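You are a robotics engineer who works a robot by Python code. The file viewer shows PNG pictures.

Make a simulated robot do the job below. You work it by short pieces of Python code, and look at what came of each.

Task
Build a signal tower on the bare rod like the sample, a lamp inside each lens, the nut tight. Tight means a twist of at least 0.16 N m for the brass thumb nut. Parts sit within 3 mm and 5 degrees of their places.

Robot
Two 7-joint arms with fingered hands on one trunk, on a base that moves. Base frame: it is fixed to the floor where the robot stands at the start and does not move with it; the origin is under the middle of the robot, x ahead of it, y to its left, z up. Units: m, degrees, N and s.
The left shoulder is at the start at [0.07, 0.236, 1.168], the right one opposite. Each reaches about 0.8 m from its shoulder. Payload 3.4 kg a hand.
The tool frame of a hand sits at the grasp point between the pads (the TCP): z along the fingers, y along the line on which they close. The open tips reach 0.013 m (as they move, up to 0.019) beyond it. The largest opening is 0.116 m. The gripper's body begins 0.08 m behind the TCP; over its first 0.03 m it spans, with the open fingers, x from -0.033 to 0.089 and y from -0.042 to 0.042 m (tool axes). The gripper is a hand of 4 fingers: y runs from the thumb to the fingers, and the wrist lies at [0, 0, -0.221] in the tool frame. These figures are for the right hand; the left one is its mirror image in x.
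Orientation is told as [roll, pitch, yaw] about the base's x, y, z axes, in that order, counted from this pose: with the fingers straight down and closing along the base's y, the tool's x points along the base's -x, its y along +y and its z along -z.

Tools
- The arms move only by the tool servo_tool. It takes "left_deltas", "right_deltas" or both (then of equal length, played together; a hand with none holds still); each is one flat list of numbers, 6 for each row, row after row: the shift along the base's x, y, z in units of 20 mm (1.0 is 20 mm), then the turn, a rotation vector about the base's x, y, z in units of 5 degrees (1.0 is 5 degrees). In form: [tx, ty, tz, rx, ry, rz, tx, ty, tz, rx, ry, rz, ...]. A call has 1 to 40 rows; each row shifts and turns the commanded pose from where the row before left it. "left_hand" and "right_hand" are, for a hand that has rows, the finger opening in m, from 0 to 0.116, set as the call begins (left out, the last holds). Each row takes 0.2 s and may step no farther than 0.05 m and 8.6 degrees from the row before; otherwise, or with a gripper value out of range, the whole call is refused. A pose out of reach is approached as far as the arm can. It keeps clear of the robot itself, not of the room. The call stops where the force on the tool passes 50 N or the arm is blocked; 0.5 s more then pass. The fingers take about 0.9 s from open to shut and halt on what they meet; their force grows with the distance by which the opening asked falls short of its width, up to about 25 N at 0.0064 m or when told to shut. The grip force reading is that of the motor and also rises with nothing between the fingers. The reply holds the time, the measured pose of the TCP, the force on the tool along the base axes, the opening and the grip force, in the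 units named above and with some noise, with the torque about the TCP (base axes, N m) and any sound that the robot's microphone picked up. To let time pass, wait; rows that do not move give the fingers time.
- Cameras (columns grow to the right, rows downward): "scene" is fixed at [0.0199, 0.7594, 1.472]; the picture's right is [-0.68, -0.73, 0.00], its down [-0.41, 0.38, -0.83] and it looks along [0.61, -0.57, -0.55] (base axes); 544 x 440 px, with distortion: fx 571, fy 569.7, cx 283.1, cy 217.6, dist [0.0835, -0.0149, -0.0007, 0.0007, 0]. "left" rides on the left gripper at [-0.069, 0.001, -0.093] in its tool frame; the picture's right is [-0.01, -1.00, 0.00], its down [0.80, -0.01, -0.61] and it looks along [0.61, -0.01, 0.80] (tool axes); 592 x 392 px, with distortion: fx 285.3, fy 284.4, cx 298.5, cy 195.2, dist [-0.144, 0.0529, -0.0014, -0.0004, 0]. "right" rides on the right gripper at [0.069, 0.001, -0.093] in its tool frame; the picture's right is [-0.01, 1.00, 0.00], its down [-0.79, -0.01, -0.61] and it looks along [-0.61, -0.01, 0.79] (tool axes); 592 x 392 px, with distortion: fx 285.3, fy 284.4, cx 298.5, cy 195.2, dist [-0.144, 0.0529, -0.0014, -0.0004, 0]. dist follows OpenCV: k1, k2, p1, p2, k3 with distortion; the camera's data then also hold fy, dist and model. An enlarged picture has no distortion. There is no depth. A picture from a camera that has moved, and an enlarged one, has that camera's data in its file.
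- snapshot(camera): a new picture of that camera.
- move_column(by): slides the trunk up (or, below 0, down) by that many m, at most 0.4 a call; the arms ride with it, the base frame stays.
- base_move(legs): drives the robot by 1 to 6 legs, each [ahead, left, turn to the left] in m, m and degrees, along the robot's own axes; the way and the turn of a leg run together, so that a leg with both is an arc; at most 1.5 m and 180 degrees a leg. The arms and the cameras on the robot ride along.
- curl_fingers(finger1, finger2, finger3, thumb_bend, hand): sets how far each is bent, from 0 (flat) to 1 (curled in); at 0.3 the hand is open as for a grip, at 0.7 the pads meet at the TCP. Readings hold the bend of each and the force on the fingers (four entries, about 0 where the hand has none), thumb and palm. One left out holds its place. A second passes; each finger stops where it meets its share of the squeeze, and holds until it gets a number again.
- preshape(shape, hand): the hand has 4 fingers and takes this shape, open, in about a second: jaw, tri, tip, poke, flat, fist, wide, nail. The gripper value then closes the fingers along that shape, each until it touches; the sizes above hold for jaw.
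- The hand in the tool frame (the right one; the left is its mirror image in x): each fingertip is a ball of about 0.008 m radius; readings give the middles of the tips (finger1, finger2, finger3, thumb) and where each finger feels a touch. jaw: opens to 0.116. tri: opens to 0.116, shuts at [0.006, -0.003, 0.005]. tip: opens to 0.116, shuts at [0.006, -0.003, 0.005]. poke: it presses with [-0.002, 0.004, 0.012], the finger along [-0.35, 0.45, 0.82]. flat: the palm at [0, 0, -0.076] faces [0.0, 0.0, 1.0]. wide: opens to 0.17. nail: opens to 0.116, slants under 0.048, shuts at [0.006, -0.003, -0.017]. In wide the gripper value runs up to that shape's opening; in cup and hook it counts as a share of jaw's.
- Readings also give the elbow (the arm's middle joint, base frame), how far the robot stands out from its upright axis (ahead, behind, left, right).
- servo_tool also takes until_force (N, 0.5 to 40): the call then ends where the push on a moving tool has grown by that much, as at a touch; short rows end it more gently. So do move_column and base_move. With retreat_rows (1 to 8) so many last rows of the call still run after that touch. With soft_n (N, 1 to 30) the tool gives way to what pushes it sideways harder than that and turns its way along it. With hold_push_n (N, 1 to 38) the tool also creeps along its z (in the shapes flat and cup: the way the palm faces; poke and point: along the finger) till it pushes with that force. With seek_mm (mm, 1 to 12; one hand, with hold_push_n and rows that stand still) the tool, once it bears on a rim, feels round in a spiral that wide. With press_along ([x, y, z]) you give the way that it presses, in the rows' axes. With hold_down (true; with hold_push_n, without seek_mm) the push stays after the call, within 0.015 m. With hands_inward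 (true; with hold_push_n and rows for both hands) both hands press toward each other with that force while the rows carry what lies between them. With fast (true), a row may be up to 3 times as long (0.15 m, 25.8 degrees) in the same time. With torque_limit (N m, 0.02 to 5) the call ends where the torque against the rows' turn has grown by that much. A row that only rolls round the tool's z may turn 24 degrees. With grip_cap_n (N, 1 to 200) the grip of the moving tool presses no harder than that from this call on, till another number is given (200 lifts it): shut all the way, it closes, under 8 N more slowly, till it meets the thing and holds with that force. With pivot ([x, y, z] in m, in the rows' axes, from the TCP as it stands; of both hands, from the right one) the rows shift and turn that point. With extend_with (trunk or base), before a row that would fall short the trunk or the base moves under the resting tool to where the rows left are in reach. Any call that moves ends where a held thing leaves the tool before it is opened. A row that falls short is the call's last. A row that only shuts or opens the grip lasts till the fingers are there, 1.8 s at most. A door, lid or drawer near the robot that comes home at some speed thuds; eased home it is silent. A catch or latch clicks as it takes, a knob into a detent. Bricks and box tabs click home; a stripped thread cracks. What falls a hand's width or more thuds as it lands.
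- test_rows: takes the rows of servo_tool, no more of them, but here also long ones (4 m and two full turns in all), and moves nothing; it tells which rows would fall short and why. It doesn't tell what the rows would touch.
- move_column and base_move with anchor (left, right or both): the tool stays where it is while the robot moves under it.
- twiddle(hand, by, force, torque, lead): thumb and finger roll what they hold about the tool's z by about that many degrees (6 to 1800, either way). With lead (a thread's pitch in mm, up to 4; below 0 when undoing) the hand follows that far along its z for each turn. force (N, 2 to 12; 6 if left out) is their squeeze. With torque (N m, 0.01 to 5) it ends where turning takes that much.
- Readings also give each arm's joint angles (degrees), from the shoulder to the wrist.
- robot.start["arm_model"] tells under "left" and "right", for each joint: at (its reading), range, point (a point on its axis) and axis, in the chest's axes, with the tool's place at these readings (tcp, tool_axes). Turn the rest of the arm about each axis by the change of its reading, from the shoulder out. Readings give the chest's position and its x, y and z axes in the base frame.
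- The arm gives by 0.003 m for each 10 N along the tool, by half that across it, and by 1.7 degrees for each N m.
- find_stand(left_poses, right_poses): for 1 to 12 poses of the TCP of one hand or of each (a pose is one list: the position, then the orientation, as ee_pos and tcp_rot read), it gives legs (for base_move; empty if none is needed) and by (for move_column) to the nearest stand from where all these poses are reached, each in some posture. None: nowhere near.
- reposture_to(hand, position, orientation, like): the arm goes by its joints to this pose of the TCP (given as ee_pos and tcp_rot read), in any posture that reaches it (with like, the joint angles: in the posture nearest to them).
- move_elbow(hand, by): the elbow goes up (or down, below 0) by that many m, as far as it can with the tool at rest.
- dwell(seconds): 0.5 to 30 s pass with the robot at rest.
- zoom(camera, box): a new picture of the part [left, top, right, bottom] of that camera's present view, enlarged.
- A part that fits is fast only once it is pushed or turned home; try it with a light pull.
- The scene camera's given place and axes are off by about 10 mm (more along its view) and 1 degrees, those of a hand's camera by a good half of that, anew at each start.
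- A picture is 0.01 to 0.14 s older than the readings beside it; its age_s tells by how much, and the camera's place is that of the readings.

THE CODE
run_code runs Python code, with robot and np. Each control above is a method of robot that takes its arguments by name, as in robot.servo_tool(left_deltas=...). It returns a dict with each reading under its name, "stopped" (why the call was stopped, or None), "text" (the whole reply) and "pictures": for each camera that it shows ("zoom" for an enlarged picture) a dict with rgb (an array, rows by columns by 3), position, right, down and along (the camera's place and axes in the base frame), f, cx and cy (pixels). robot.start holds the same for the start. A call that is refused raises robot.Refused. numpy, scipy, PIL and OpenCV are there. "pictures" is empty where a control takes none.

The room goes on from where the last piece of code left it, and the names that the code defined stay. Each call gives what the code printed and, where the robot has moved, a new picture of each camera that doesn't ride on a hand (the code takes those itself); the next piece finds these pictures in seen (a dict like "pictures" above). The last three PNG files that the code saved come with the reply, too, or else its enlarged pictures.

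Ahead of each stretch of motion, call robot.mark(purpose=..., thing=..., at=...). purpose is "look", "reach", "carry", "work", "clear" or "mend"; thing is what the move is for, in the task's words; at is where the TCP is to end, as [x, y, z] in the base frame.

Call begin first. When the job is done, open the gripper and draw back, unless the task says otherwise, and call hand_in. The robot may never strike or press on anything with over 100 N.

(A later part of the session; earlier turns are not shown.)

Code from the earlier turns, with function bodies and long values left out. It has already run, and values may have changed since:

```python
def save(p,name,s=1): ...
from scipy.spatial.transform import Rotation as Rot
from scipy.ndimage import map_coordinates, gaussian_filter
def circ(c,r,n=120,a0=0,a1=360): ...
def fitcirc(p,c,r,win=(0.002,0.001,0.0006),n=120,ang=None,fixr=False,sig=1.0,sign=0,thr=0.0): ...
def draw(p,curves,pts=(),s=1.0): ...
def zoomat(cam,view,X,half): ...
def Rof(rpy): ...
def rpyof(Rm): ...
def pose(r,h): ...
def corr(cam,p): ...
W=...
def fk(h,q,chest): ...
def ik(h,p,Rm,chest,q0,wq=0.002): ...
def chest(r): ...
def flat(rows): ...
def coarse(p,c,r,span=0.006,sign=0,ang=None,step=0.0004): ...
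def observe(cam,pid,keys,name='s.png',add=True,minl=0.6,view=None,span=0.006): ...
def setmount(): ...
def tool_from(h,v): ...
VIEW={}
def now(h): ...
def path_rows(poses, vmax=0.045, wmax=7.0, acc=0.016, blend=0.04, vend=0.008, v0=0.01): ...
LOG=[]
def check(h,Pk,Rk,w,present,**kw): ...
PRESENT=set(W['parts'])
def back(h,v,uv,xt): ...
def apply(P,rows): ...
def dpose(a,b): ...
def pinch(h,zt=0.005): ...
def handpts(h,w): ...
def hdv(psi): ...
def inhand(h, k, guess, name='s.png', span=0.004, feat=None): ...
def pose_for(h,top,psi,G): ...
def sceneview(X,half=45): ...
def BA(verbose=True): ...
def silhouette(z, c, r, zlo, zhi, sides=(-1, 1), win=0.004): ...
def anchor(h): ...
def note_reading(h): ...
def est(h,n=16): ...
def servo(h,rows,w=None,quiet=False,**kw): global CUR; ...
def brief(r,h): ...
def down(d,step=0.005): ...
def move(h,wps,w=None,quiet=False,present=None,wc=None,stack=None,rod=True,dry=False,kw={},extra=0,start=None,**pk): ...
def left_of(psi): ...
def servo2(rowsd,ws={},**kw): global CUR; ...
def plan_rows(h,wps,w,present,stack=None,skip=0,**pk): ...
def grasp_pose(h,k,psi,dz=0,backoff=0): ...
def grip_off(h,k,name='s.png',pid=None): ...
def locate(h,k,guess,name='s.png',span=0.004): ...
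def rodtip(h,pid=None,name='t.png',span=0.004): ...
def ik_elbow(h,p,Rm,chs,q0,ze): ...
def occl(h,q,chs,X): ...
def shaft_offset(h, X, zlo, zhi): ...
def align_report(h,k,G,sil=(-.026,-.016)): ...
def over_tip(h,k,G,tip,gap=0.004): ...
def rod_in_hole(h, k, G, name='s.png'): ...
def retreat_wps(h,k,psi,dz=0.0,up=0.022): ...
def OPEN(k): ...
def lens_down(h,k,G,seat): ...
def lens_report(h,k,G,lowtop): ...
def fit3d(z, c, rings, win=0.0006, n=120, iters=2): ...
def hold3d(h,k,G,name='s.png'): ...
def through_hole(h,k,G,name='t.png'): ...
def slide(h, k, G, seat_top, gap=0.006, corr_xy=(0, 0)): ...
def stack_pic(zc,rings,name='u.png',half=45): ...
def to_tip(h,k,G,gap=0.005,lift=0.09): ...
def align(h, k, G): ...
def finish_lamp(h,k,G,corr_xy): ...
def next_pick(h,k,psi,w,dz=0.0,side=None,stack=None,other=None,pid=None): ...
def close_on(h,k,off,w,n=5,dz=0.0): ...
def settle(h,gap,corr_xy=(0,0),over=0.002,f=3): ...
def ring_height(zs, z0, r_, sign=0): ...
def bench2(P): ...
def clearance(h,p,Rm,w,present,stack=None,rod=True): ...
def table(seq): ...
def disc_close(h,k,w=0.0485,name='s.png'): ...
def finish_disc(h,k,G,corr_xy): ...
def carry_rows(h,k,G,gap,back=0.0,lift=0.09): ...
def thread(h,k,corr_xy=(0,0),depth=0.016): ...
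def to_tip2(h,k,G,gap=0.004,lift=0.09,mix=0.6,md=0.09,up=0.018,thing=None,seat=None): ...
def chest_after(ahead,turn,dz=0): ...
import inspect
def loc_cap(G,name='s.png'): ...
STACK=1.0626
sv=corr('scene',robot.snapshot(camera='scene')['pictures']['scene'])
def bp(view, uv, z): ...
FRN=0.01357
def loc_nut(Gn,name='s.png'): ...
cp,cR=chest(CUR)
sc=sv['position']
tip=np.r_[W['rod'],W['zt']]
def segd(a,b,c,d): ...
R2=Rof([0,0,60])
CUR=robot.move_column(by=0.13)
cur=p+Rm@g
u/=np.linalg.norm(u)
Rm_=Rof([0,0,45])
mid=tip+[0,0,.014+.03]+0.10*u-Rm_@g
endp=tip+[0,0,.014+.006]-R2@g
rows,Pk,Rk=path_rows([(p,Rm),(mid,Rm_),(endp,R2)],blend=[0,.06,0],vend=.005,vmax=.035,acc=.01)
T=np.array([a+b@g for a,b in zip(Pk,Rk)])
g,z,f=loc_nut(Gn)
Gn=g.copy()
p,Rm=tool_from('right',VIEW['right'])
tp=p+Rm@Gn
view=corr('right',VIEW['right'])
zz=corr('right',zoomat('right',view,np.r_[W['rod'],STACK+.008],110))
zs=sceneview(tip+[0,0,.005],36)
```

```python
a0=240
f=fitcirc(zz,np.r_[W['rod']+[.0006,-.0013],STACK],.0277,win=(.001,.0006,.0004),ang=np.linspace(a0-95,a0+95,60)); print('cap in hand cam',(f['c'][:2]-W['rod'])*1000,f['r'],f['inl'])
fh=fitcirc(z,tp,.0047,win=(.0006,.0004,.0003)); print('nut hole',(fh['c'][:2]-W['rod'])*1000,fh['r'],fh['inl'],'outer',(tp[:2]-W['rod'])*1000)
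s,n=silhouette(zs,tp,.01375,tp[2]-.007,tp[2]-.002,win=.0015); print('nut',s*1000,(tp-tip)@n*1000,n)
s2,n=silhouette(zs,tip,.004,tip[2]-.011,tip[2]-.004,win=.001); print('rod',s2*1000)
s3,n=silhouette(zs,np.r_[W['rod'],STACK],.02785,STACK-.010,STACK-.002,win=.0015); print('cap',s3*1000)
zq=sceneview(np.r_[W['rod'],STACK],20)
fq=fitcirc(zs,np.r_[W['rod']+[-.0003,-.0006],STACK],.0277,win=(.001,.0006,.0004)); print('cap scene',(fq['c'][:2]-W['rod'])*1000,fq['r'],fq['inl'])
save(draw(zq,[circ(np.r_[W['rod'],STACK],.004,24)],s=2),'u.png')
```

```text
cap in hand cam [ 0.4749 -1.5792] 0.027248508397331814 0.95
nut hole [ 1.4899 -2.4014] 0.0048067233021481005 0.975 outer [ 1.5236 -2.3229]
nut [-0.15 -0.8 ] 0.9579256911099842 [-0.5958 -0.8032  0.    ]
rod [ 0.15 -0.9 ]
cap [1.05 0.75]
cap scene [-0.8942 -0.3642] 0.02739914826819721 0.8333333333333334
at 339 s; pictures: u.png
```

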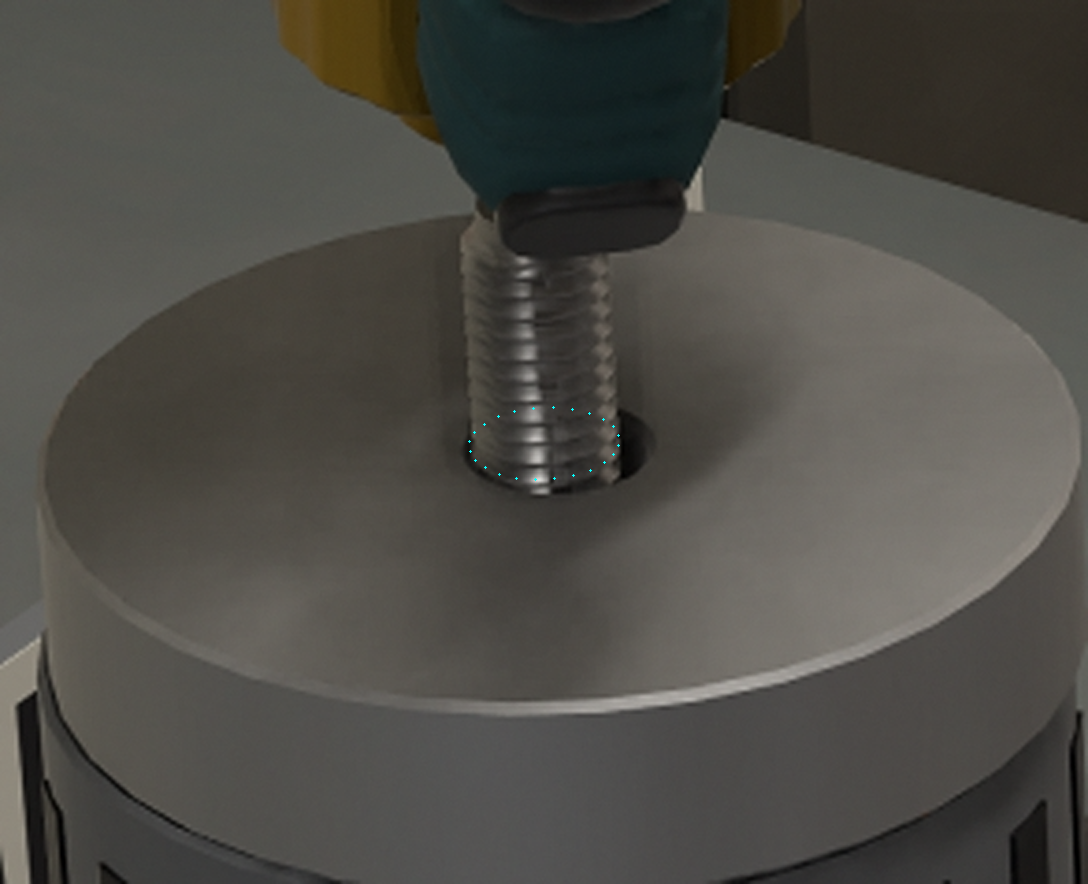

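```python
rows=[np.r_[-0.00055/0.02,0.00145/0.02,-0.001/0.02,0,0,0]]+down(0.004,0.002)+down(0.007,0.001)+[[0]*6]*2
r=servo('right',rows,until_force=2.5)
def nutstate(Gn,half=36):
    g,z,f=inhand('right','nut',Gn,'s.png',feat=(0.0048,0))
    p,Rm=tool_from('right',VIEW['right']); tp=p+Rm@g; pr=pose(CUR,'right')
    print('nut in tool',np.round(g*1000,2),'bottom - tip',np.round((tp-[0,0,.014]-tip)*1000,2),'by reading',np.round((pr[0]+pr[1]@g-[0,0,.014]-tip)*1000,2),rpyof(Rm))
    zs=sceneview(tip+[0,0,.002],half); save(draw(zs,[circ(tp,FRN,40),circ(tp-[0,0,.0095],FRN,40),circ(tip,.003,20)],s=2),'u.png'); return g,tp,zs
g,tp,zs=nutstate(Gn,26)
```

```text
t 342.3 stop None right [0.6176, 0.3486, 1.0871] F [-0.2, -0.74, -0.6] T [0.01, -0.01, -0.02] w 0.0182 [7.6, 0.0, 0.0, 0.0] q [79, 15, -74, 84, 78, -100, -54] cz 1.3025
   cam-cmd [-0.1 -1.1  0.5] read-cmd [-0.4 -1.2  0.8] rot [ 0.01  0.33 -0.29]
in hand nut shift [ 0.1  -0.03  0.  ] r 0.00474 inl 0.82
nut in tool [19.3   1.55  1.21] bottom - tip [-0.29  0.35 -5.34] by reading [-0.65  0.17 -5.09] [ 0.2255  0.2055 59.7341]
at 342 s; pictures: scene, s.png, u.png
```

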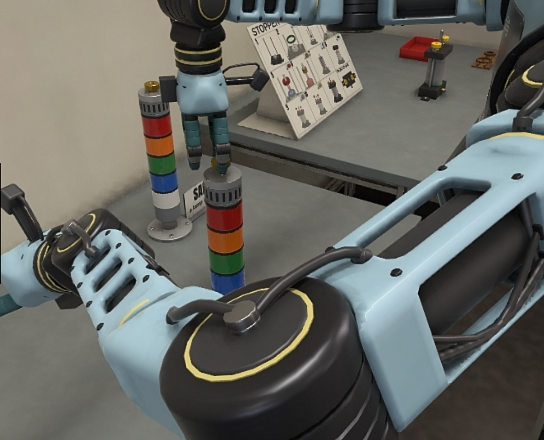

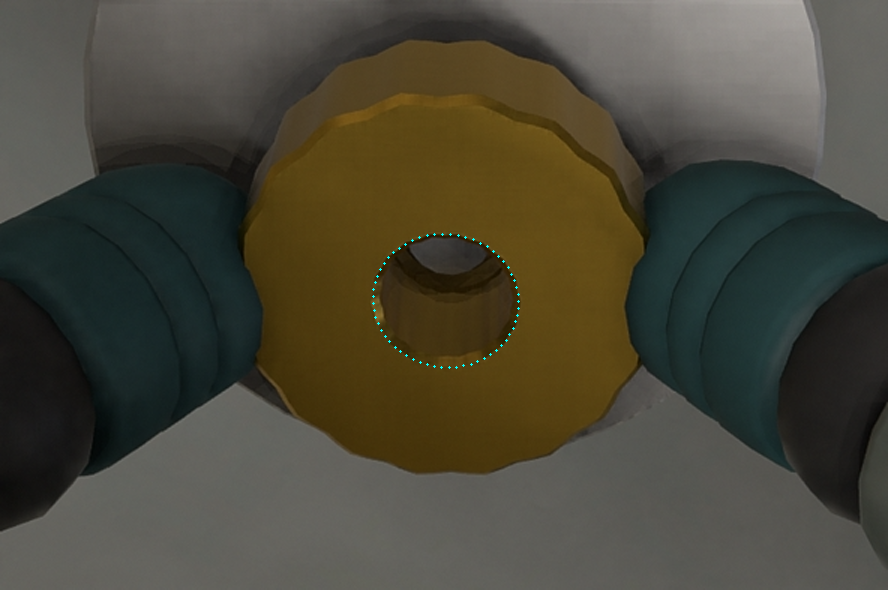

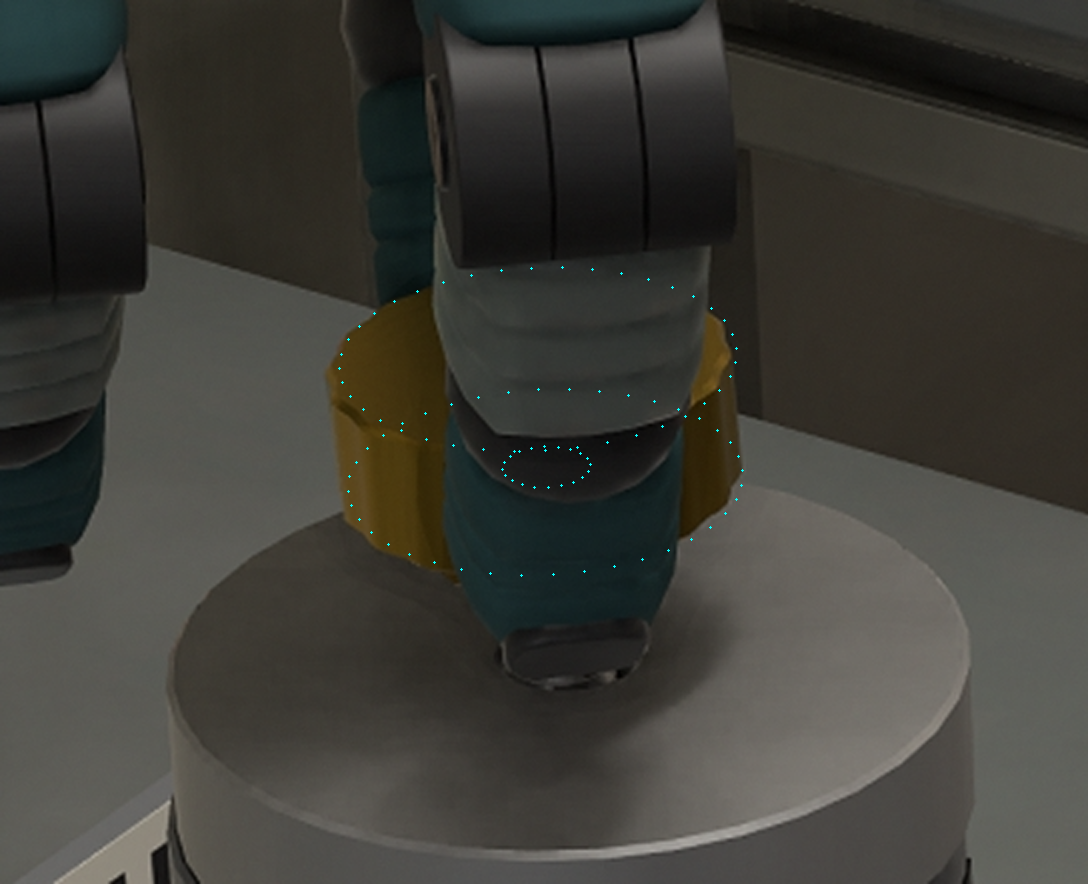

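```python
r=servo('right',down(0.005,0.001)+[[0]*6]*2,until_force=2.5)
g,tp,zs=nutstate(Gn,26)
```

```text
t 344.1 stop stopped in row 6 (right hand): the force on the tool changed by as much as was asked; the commanded pose now lies on the row's line, as far along as the tool got right [0.6174, 0.3488, 1.0836] F [-0.1, 0.5, -0.1] T [0.0, 0.01, -0.01] w 0.0179 [8.6, 0.0, 0.0, 0.1] q [79, 15, -75, 84, 78, -100, -54] cz 1.3025
   >> stopped in row 6 (right hand): the force on the tool changed by as much as was asked; the commanded pose now lies on the row's line, as far along as the tool got
in hand nut shift [ 0.31 -0.18  0.  ] r 0.00478 inl 0.87
nut in tool [19.32  1.29  1.21] bottom - tip [-0.79 -0.29 -8.51] by reading [-0.64  0.22 -8.56] [ 0.2774  0.2845 59.6921]
at 344 s; pictures: scene, s.png, u.png
```

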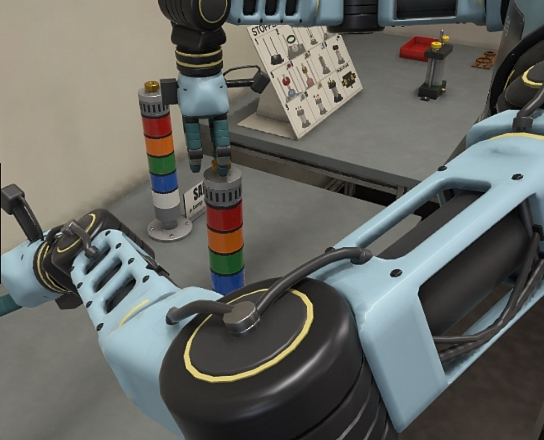

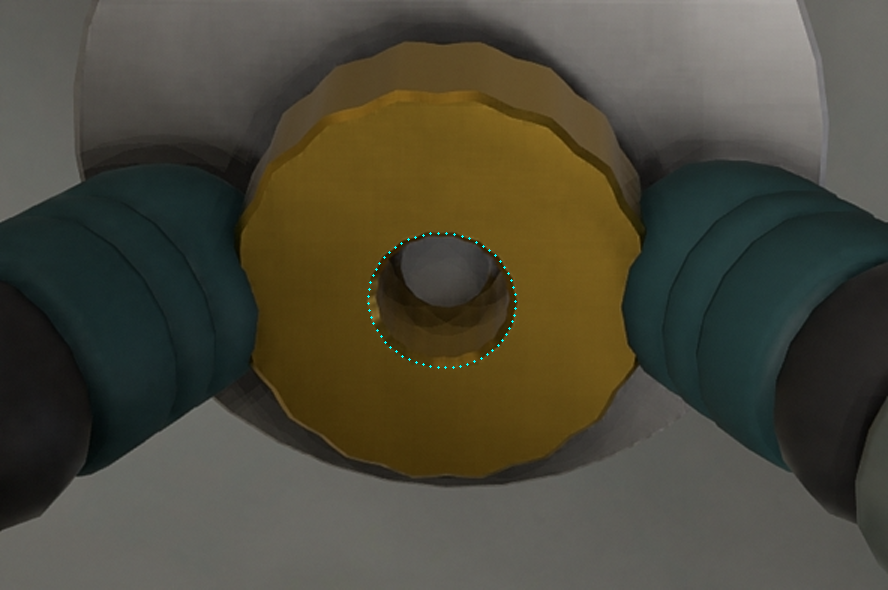

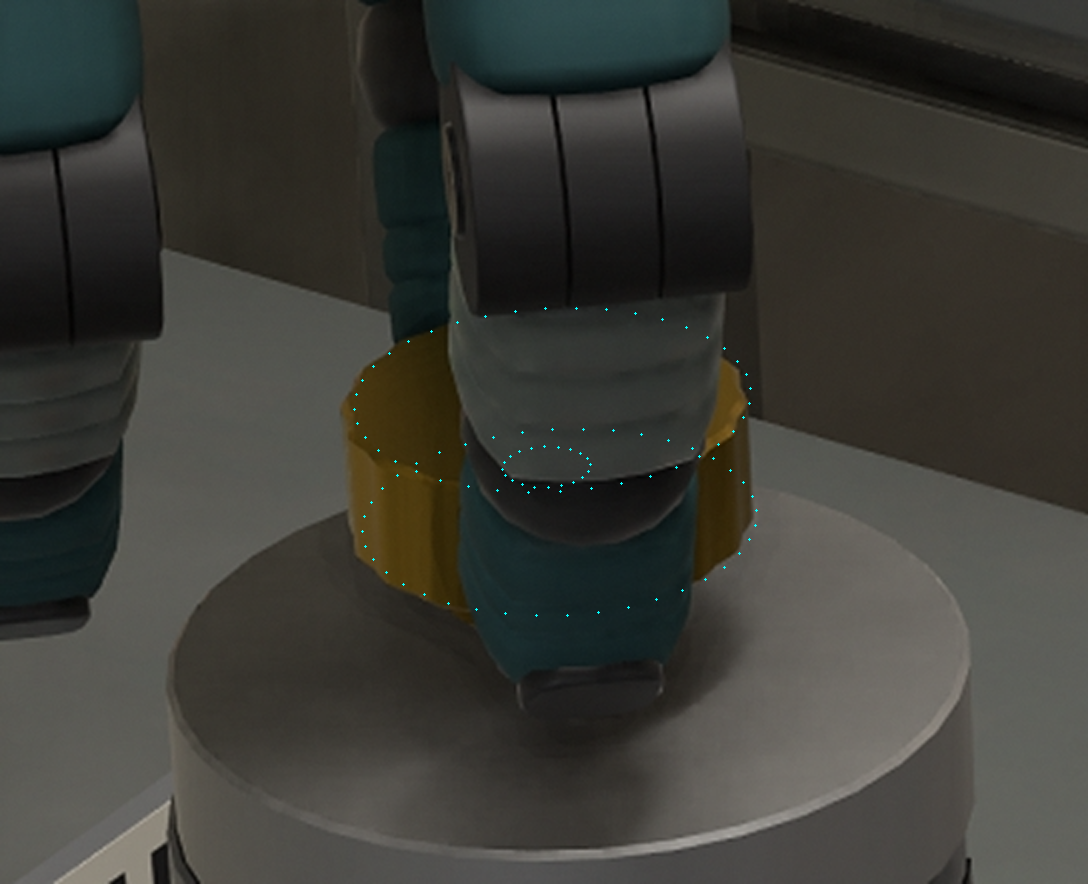

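```python
Gn=g.copy()
robot.mark(purpose='work',thing='brass thumb nut',at=[float(x) for x in np.array(CUR['right_ee_pos'])-[0,0,.006]])
CUR=robot.twiddle(hand='right',by=20,force=6,torque=0.12,lead=1.25); LOG.append(CUR)
print('\n'.join(l for l in CUR['text'].split('\n') if not l.startswith('left')))
anchor('right')
g,tp,zs=nutstate(Gn,26)
```

```text
time_s: 356.6
right_ee_pos: [0.6191, 0.3458, 1.0849]
right_tcp_rot: [-0.4, 0.4, 21.8]
right_wrist_force: [-0.6, 0.3, -0.1]
right_mean force: [1.42, -1.08, 0.18]
right_wrist_torque: [0.01, 0.02, 0.02]
right_width: 0.0264
right_finger_force: 0.0
right_shape: tip
right_bend: [0.62, 0.68, 0.68, 0.56]
right_finger forces: [0.1, 0.1, 0.1, 0.0, 0.3, 0.1]
right_fingertips: [[0.0184, 0.0191, 0.0046], [-0.019, 0.0106, 0.0032], [-0.0186, -0.0111, 0.0042], [0.0178, -0.0298, 0.0055]]
right_joint angles: [73.9, 13.7, -68.4, 84.2, 72.1, -105.7, -18.5]
right_elbow: [0.6077, 0.0485, 1.2326]
trunk travel left (down, up): [-0.807, 0.133]
robot x, y, heading: [0.1852, 0.13, 28.3]
stands out: [0.661, 0.263, 0.536, 0.344]
chest position: [0.1843, 0.1359, 1.3027]
chest axes: [[0.8816, 0.472, -0.003], [-0.472, 0.8816, -0.001], [0.0022, 0.0023, 1.0]]
fingers rolled: 20.0
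strokes: 2
in hand nut shift [-0.05  0.66  0.  ] r 0.00501 inl 0.51
nut in tool [19.12  1.92  1.2 ] bottom - tip [-5.7   8.14 -7.7 ] by reading [-6.55  7.93 -7.21] [-0.3872  0.3877 21.6808]
at 357 s; pictures: scene, s.png, u.png
```

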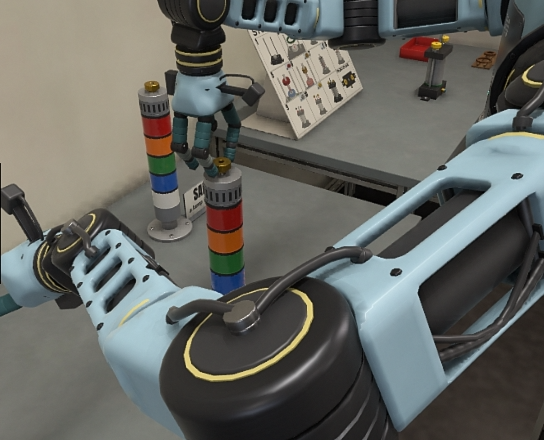

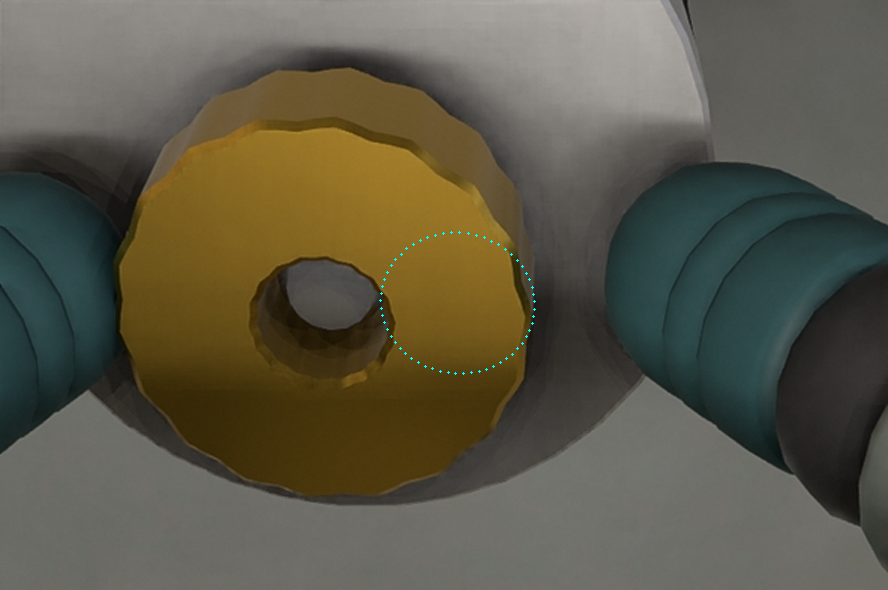

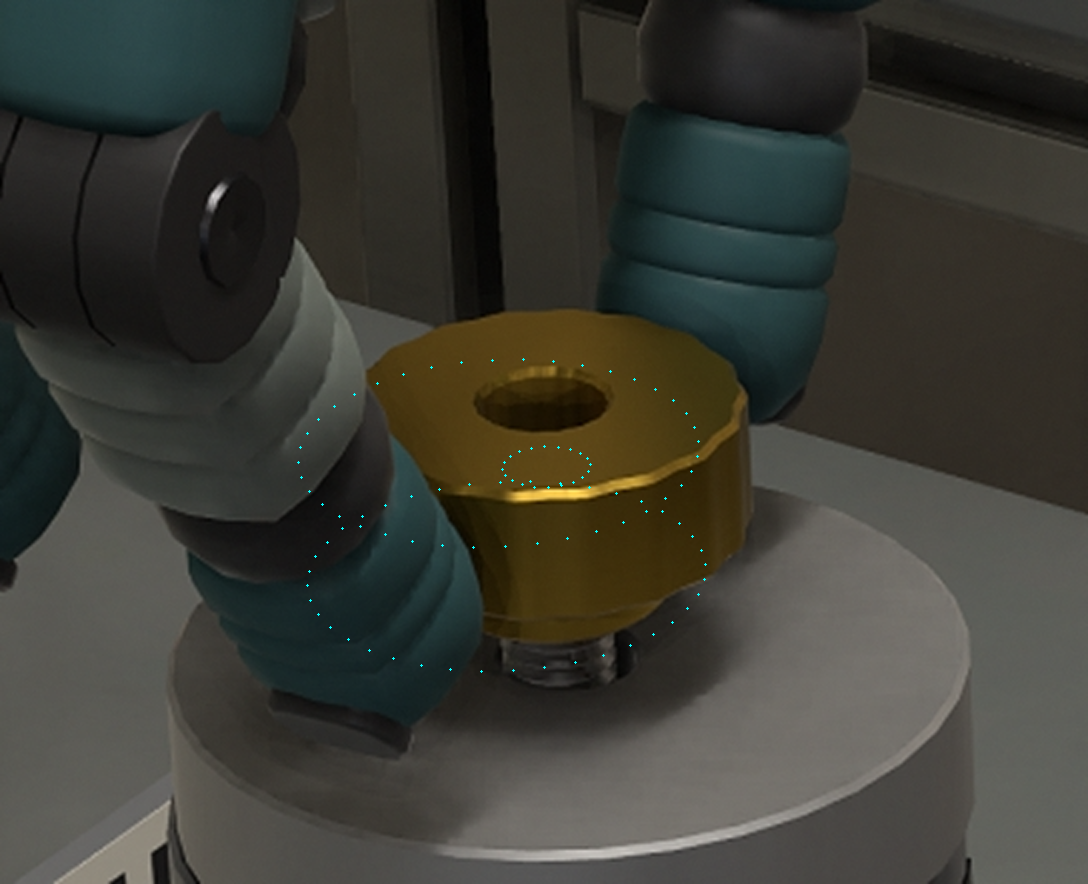

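```python
def nut_tool(guess,name='s.png',span=0.004):
    g,z,f=inhand('right','nut',guess,name,span=span,feat=(0.0048,0)); return g,f
def nut_scene(z0_,name='u.png',half=22):
    zs=sceneview(tip+[0,0,-.002],half); best=None
    img=np.sqrt(gaussian_filter(zs['rgb'].astype(float),(1,1,0))+8)*16
    f=fitcirc(zs,np.r_[W['rod'],z0_],.0047,win=(.001,.0005,.0003),fixr=False)
    o_=zs['position']; d=f['c']-o_; t=(W['rod']-o_[:2])@d[:2]/(d[:2]@d[:2]); X=o_+t*d
    print('nut top (scene, hole)',round(X[2],5),'side',np.round((X[:2]-W['rod'])*1000,2),'r',round(f['r'],5),'inl',round(f['inl'],2))
    if name: save(draw(zs,[circ(X,.0047,30),circ(X,.0138,50)],s=2),name)
    return X[2],zs
zn,zs=nut_scene(1.0825)
p,Rm=now('right'); guess=Rm.T@(np.r_[W['rod'],zn]-p); print(guess*1000)
g,f=nut_tool(guess); print(g*1000,(p+Rm@g-tip)*1000)
def turn_rows(deg,step,dz=0.0,ramp=True):
    # deg>0: clockwise seen from above
    n=int(np.ceil(abs(deg)/step))+(1 if ramp else 0); w=np.ones(n)
    if ramp and n>2: w[0]=w[-1]=.5
    w/=w.sum(); return [[0,0,dz*x/0.02,0,0,-deg*x/5] for x in w]
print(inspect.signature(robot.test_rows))
piv=(Rm@np.array([.019,0,0])).tolist()
for deg in (165,-130):
    try: print(robot.test_rows(right_deltas=flat(turn_rows(deg,15,-0.0005)),pivot=piv)['text'])
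    except Exception as e: print(e)
```

```text
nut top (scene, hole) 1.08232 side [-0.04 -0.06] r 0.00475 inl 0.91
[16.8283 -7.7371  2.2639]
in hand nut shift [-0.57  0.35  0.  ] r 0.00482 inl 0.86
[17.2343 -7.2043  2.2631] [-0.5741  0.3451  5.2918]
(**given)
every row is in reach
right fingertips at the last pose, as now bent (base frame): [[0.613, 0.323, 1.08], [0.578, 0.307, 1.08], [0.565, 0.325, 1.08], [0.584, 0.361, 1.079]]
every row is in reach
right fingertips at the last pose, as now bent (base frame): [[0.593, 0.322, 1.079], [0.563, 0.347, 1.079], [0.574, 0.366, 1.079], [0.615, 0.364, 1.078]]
at 357 s; pictures: scene, u.png, s.png
```

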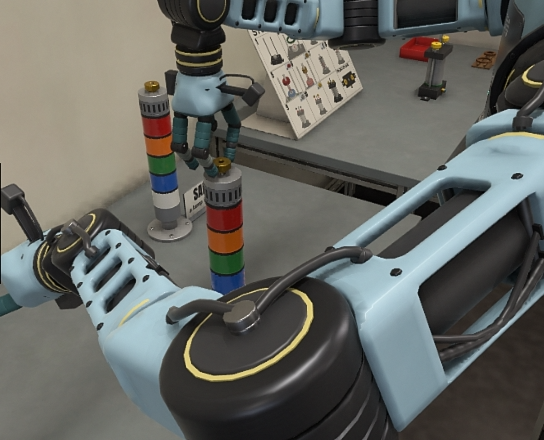

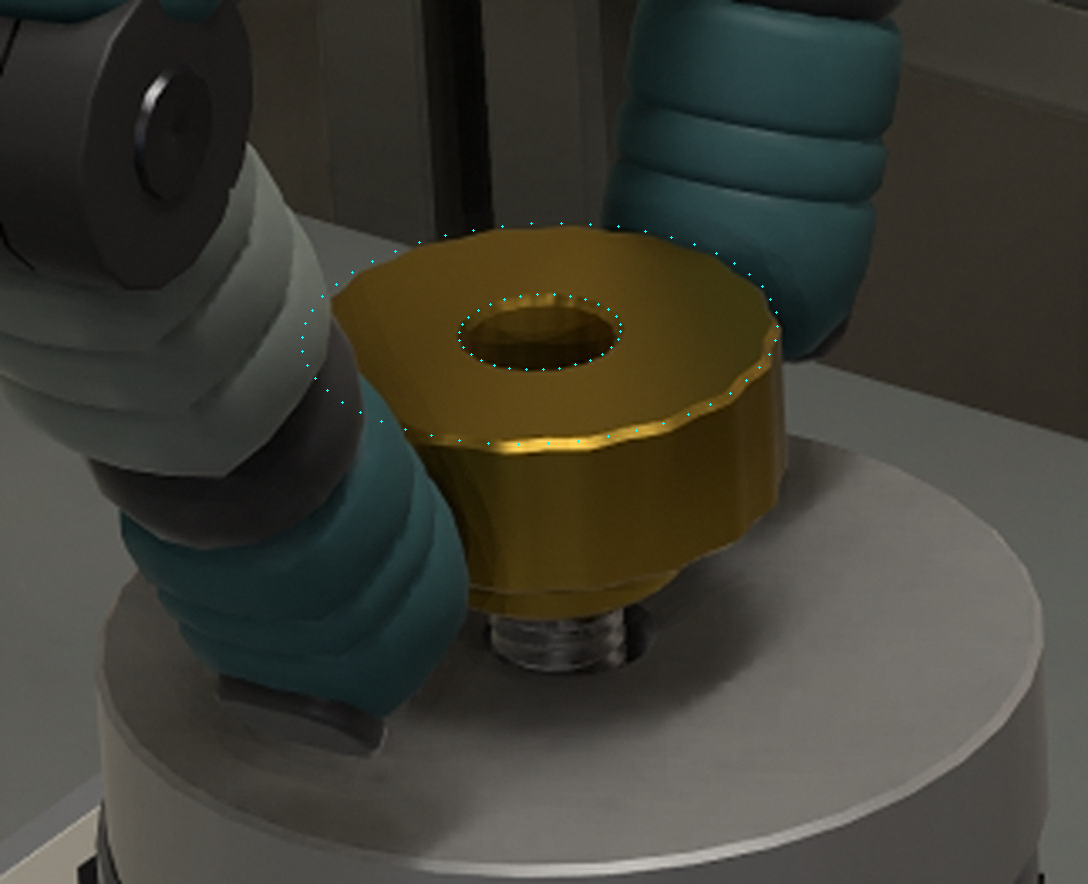

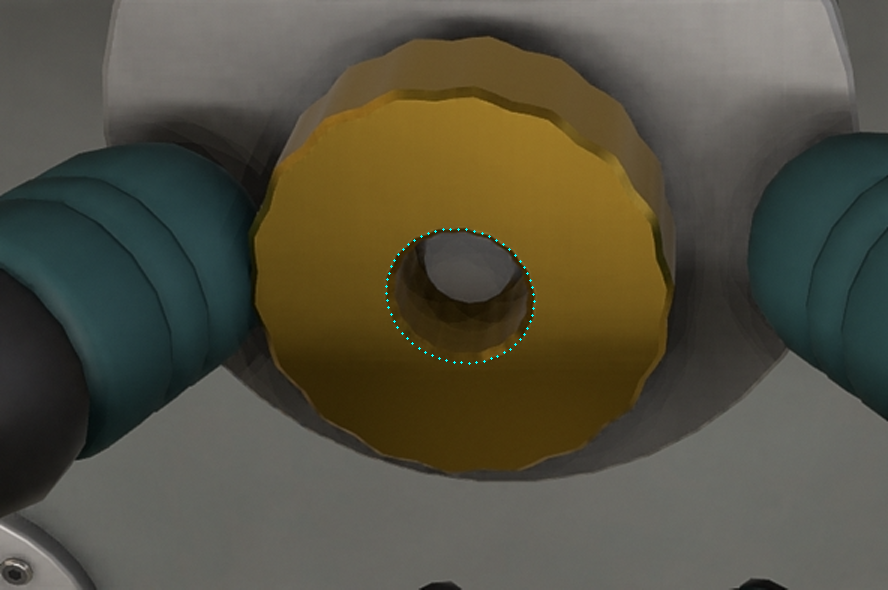

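```python
WANT=np.array([.0192,.0004,.0013])
robot.mark(purpose='mend',thing='brass thumb nut',at=list(map(float,p+Rm@(g-WANT))))
yaw=rpyof(Rm)[2]; Rt=Rof([0,0,yaw]); d=(p+Rm@g-Rt@WANT)-p; rv=np.degrees(Rot.from_matrix(Rt@Rm.T).as_rotvec())
r=servo('right',[np.r_[d/0.02/2,rv/5/2]]*2+[[0]*6],0.046)
p,Rm=tool_from('right',VIEW['right']); g,f=nut_tool(Rm.T@(np.r_[W['rod'],zn]-p)); print(g*1000,rpyof(Rm),CUR['right_fingertips'])
```

```text
t 357.6 stop None right [0.6245, 0.337, 1.0827] F [0.1, 0.1, -0.7] T [0.01, 0.02, -0.01] w 0.0467 [0.0, 0.0, 0.0, 0.0] q [75, 16, -71, 86, 75, -103, -18] cz 1.3024
   cam-cmd [-1.2 -0.9 -0.7] read-cmd [-0.1 -2.6 -0.9] rot [0.11 0.18 0.05]
in hand nut shift [-1.11  0.16  0.  ] r 0.00478 inl 0.9
[18.3231  0.8405  0.6374] [ 0.1653  0.1305 21.7312] [[0.0185, 0.03, 0.0042], [-0.0186, 0.0309, 0.0048], [-0.0196, -0.0311, 0.0038], [0.0181, -0.0324, 0.0037]]
at 358 s; pictures: scene, s.png
```

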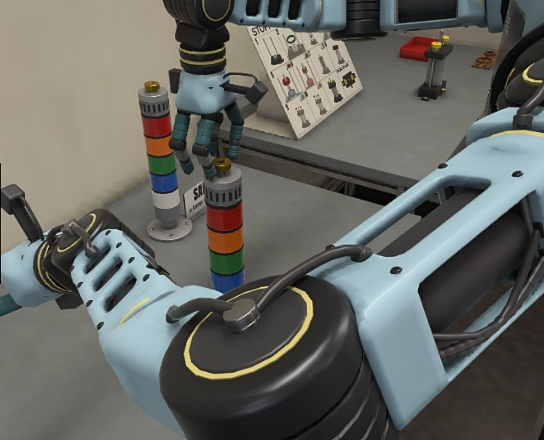

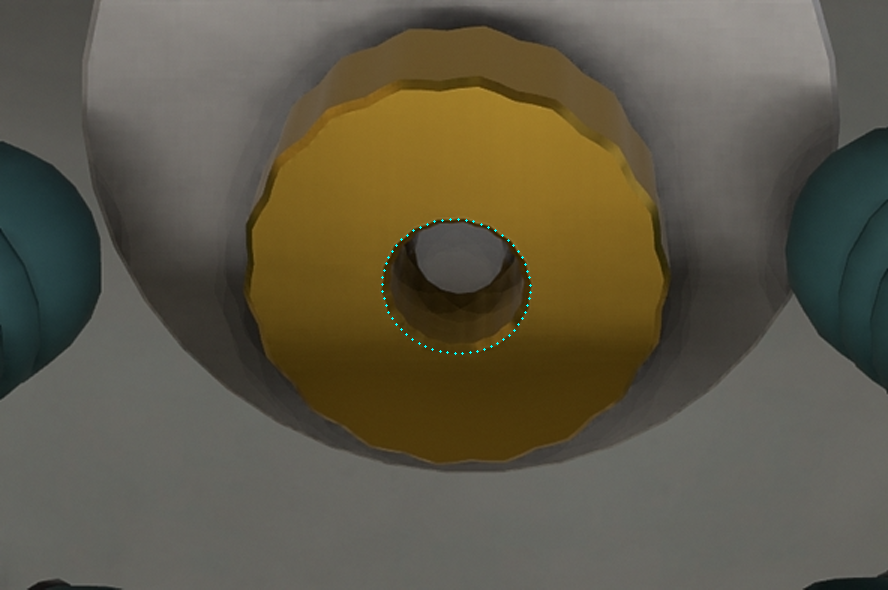

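```python
def show():
    print('t',CUR['time_s'],'stop',CUR['stopped'],'yaw',CUR['right_tcp_rot'],'pos',CUR['right_ee_pos'],'F',CUR['right_wrist_force'],CUR.get('right_mean force'),'T',CUR['right_wrist_torque'],'ff',CUR['right_finger forces'],'w',CUR['right_width'],'q',[int(x) for x in CUR['right_joint angles']])
    for ln in CUR['text'].split('\n'):
        if not ln.startswith(('left_','right_','time_s','trunk travel','robot x','stands out','chest ','right joints allow','left joints allow')): print('   >>',ln)
def rod_torque(r=None):
    r=r or CUR; F=np.array(r.get('right_mean force',r['right_wrist_force'])); d=np.array(r['right_ee_pos'])-np.r_[W['rod'],1.08]
    return r['right_wrist_torque'][2]+np.cross(d,F)[2]
def nut_look(z0_,name='s.png'):
    p,Rm=now('right'); g,f=nut_tool(Rm.T@(np.r_[W['rod'],z0_]-p),name,span=.003); print('   nut in tool',np.round(g*1000,2)); return g
robot.mark(purpose='work',thing='brass thumb nut',at=list(map(float,p-[0,0,.005])))
piv=(Rm@np.r_[g[:2],0]).tolist()
rows=[[0]*6]*2+turn_rows(165,14,-0.0006)
CUR=robot.servo_tool(right_deltas=flat(rows),right_hand=0.0165,grip_cap_n=8,pivot=piv,torque_limit=0.16); LOG.append(CUR); show(); print('rod torque',rod_torque()); anchor('right')
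zn,zs=nut_scene(zn-.0005); g=nut_look(zn)
```

```text
Traceback (most recent call last):
  File "code125", line 13, in <module>
    CUR=robot.servo_tool(right_deltas=flat(rows),right_hand=0.0165,grip_cap_n=8,pivot=piv,torque_limit=0.16); LOG.append(CUR); show(); print('rod torque',rod_torque()); anchor('right')
Refused: row 4 steps farther than a row can; nothing moved
at 358 s; pictures: scene
```

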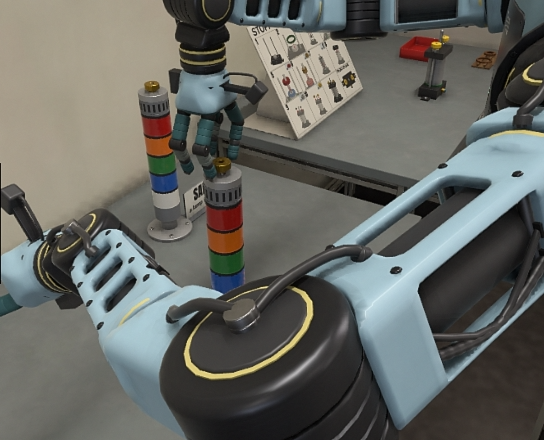

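```python
rows=[[0]*6]*2+turn_rows(165,8.4,-0.0006)
CUR=robot.servo_tool(right_deltas=flat(rows),right_hand=0.0165,grip_cap_n=8,pivot=piv,torque_limit=0.16); LOG.append(CUR); show(); print('rod torque',rod_torque()); anchor('right')
zn,zs=nut_scene(zn-.0005); g=nut_look(zn)
```

```text
t 363.1 stop None yaw [0.3, 0.1, -143.3] pos [0.5928, 0.3222, 1.0829] F [0.6, -1.9, -0.4] None T [-0.01, -0.01, -0.02] ff [7.7, 0.1, 0.0, 0.0, 6.4, 0.1] w 0.0207 q [74, 19, -71, 95, 76, -104, 153]
rod torque 0.013517409928912812
nut top (scene, hole) 1.08178 side [-0.07 -0.09] r 0.0048 inl 0.74
in hand nut shift [-1.37  0.6   0.  ] r 0.00468 inl 0.7
   nut in tool [17.59  0.71  1.61]
at 363 s; pictures: scene, u.png, s.png
```

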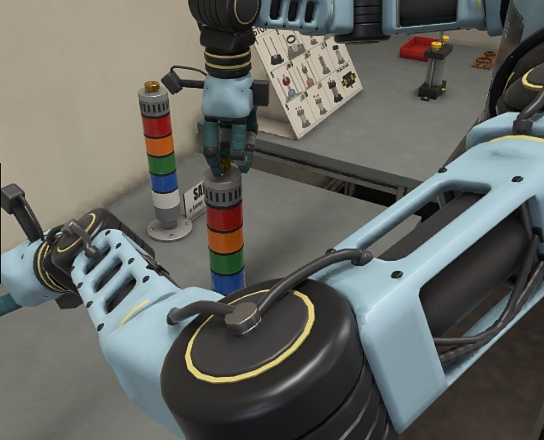

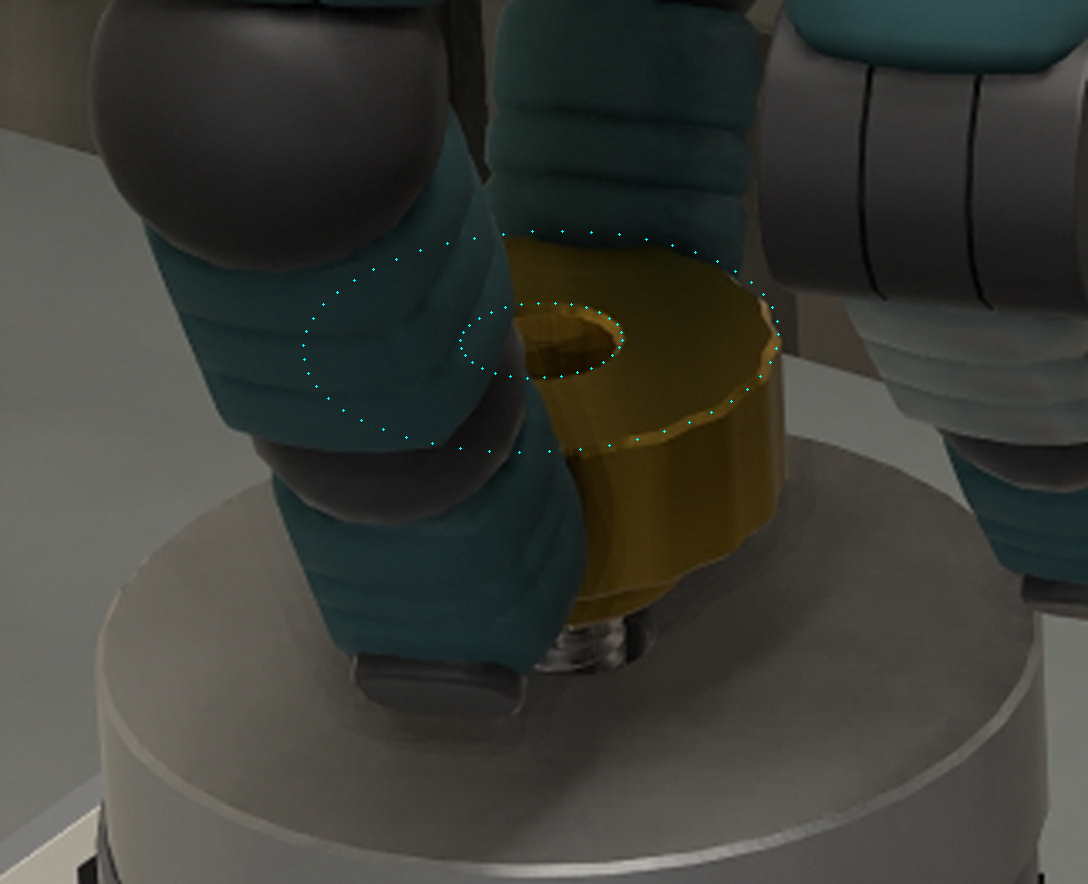

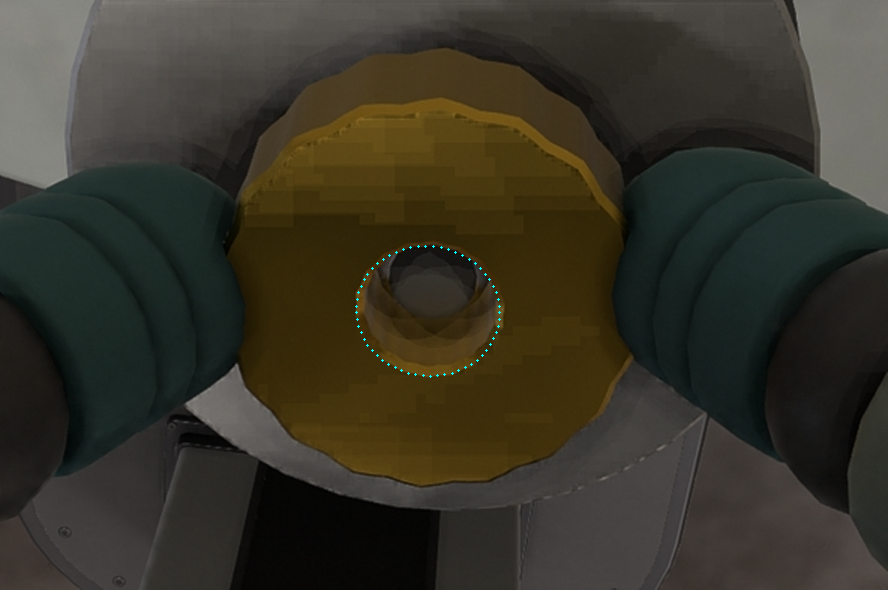

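```python
WANT=np.array([.0190,.0005,.0016])
def wind_back(g,deg,step=16,w=0.040):
    global CUR
    p,Rm=tool_from('right',VIEW['right']); d=Rm@(g-WANT)
    rows=[[0]*6]+turn_rows(-deg,step)
    for i in (1,2,3): rows[i][0]+=d[0]/0.02/3; rows[i][1]+=d[1]/0.02/3; rows[i][2]+=d[2]/0.02/3
    piv=(Rm@np.r_[WANT[:2],0]).tolist()
    t=robot.test_rows(right_deltas=flat(rows),pivot=piv)['text']; assert t.startswith('every'),t
    CUR=robot.servo_tool(right_deltas=flat(rows),right_hand=w,pivot=piv,fast=True); LOG.append(CUR); show(); anchor('right')
def stroke(g,deg,tl=0.16,cap=8,step=8.4,fast=False):
    global CUR
    p,Rm=tool_from('right',VIEW['right']); d=Rm@(g-WANT); d=np.where(np.abs(d)>.0005,d*.7,0); assert np.linalg.norm(d)<.003
    rows=[list(np.r_[d/0.02,0,0,0]),[0]*6]+turn_rows(deg,step,-0.00125*deg/360)
    piv=(Rm@np.r_[g[:2],0]-np.r_[d[:2],0]).tolist()
    t=robot.test_rows(right_deltas=flat(rows),pivot=piv)['text']; assert t.startswith('every'),t
    kw=dict(fast=True) if fast else {}
    CUR=robot.servo_tool(right_deltas=flat(rows),right_hand=0.0165,grip_cap_n=cap,pivot=piv,torque_limit=tl,**kw); LOG.append(CUR); show(); print('   rod torque',round(rod_torque(),3)); anchor('right')
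wind_back(g,300)
zn,zs=nut_scene(zn); g=nut_look(zn)
```

```text
t 368.8 stop None yaw [0.1, 0.3, 156.7] pos [0.5877, 0.341, 1.0824] F [-0.4, -0.4, -0.8] None T [0.04, 0.02, 0.0] ff [0.0, 0.0, 0.0, 0.1, 0.1, 0.1] w 0.0402 q [85, 17, -83, 91, 85, -95, -145]
nut top (scene, hole) 1.08174 side [-0.07 -0.09] r 0.00473 inl 0.87
in hand nut shift [-0.41  0.26  0.  ] r 0.00459 inl 0.72
   nut in tool [20.03  1.56  0.81]
at 369 s; pictures: scene, u.png, s.png
```

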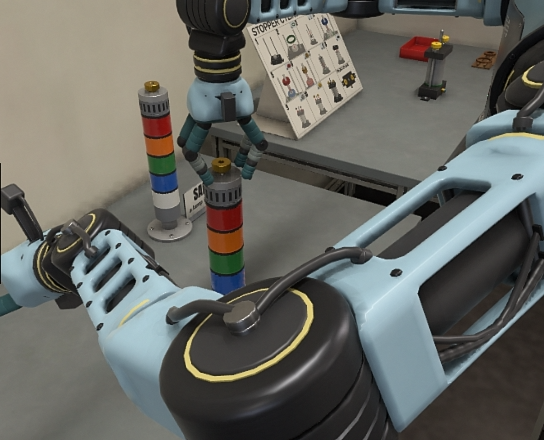

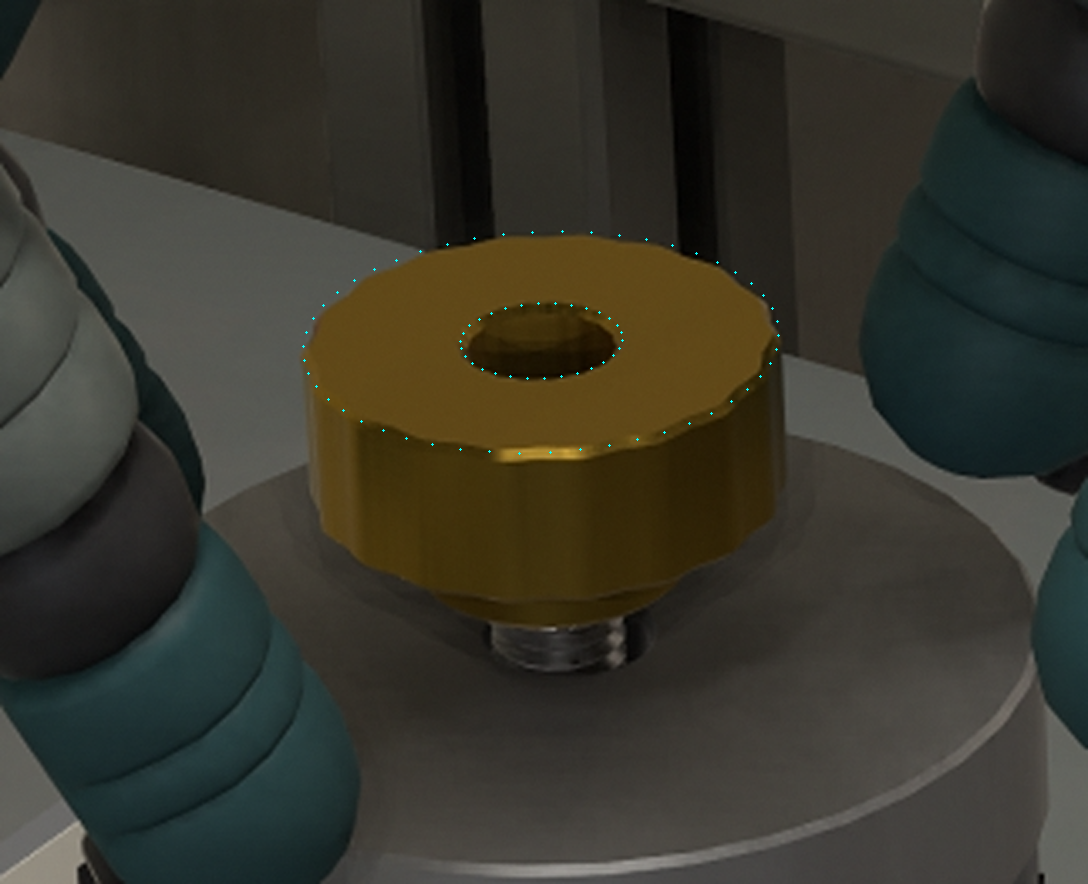

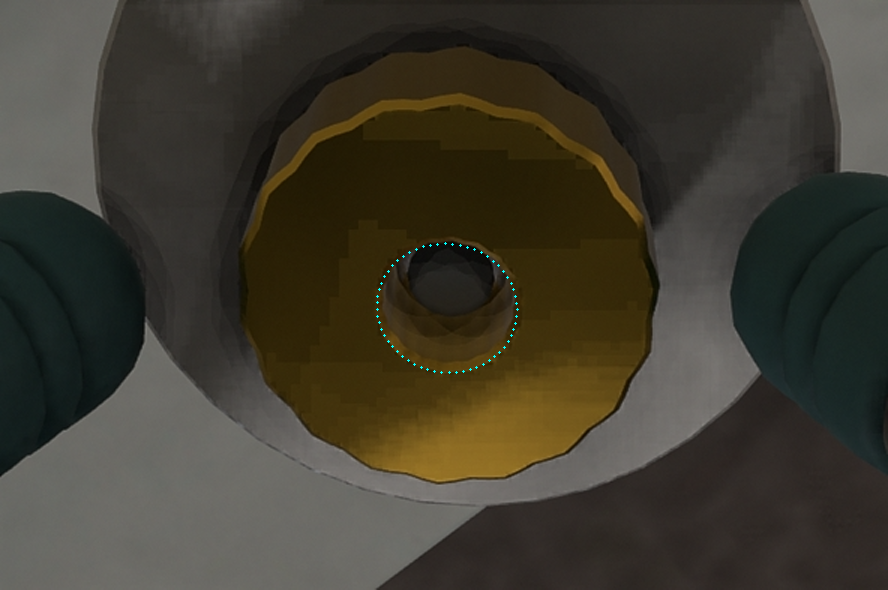

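```python
for i in range(2):
    stroke(g,300)
    if CUR['stopped']: break
    g=nut_look(zn-.00104,None)
    wind_back(g,300,step=20)
    zn,zs=nut_scene(zn-.00104); g=nut_look(zn)
```

```text
t 377.1 stop None yaw [0.3, -0.2, -143.3] pos [0.5918, 0.3204, 1.0832] F [0.0, 2.8, -0.3] None T [0.0, 0.03, 0.05] ff [7.1, 0.1, 0.1, 0.0, 8.5, 0.0] w 0.0188 q [75, 19, -72, 96, 77, -104, 154]
   rod torque 0.007
in hand nut shift [-0.16  1.88  0.  ] r 0.00461 inl 0.78
   nut in tool [19.77  0.74  1.3 ]
t 381.9 stop None yaw [0.2, 0.3, 156.6] pos [0.5886, 0.3387, 1.0832] F [-0.6, 0.8, 0.6] None T [0.02, -0.01, -0.04] ff [0.1, 0.0, 0.1, 0.0, 0.0, 0.0] w 0.0396 q [85, 17, -83, 91, 85, -95, -145]
nut top (scene, hole) 1.08074 side [-0.05 -0.06] r 0.00473 inl 0.91
in hand nut shift [-0.12 -0.18  0.  ] r 0.00462 inl 0.72
   nut in tool [17.85  0.08  4.34]
t 390.2 stop None yaw [0.2, 0.0, -143.4] pos [0.5909, 0.3206, 1.0803] F [-0.8, -0.8, 0.4] None T [-0.05, 0.02, 0.03] ff [7.7, 0.1, 0.0, 0.1, 7.4, 0.0] w 0.0198 q [74, 19, -71, 96, 76, -104, 153]
   rod torque 0.033
in hand nut shift [-0.74  1.32  0.  ] r 0.00468 inl 0.71
   nut in tool [19.    0.22  2.06]
t 395.0 stop None yaw [0.0, 0.3, 156.7] pos [0.5894, 0.3401, 1.0825] F [0.3, 0.1, -0.3] None T [-0.01, 0.01, 0.02] ff [0.1, 0.0, 0.2, 0.0, 0.0, 0.0] w 0.0398 q [84, 17, -83, 91, 85, -95, -145]
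nut top (scene, hole) 1.07972 side [-0.06 -0.08] r 0.00474 inl 0.91
in hand nut shift [-0.92  0.17  0.  ] r 0.00463 inl 0.76
   nut in tool [19.46  1.22  2.29]
at 395 s; pictures: scene, u.png, s.png
```

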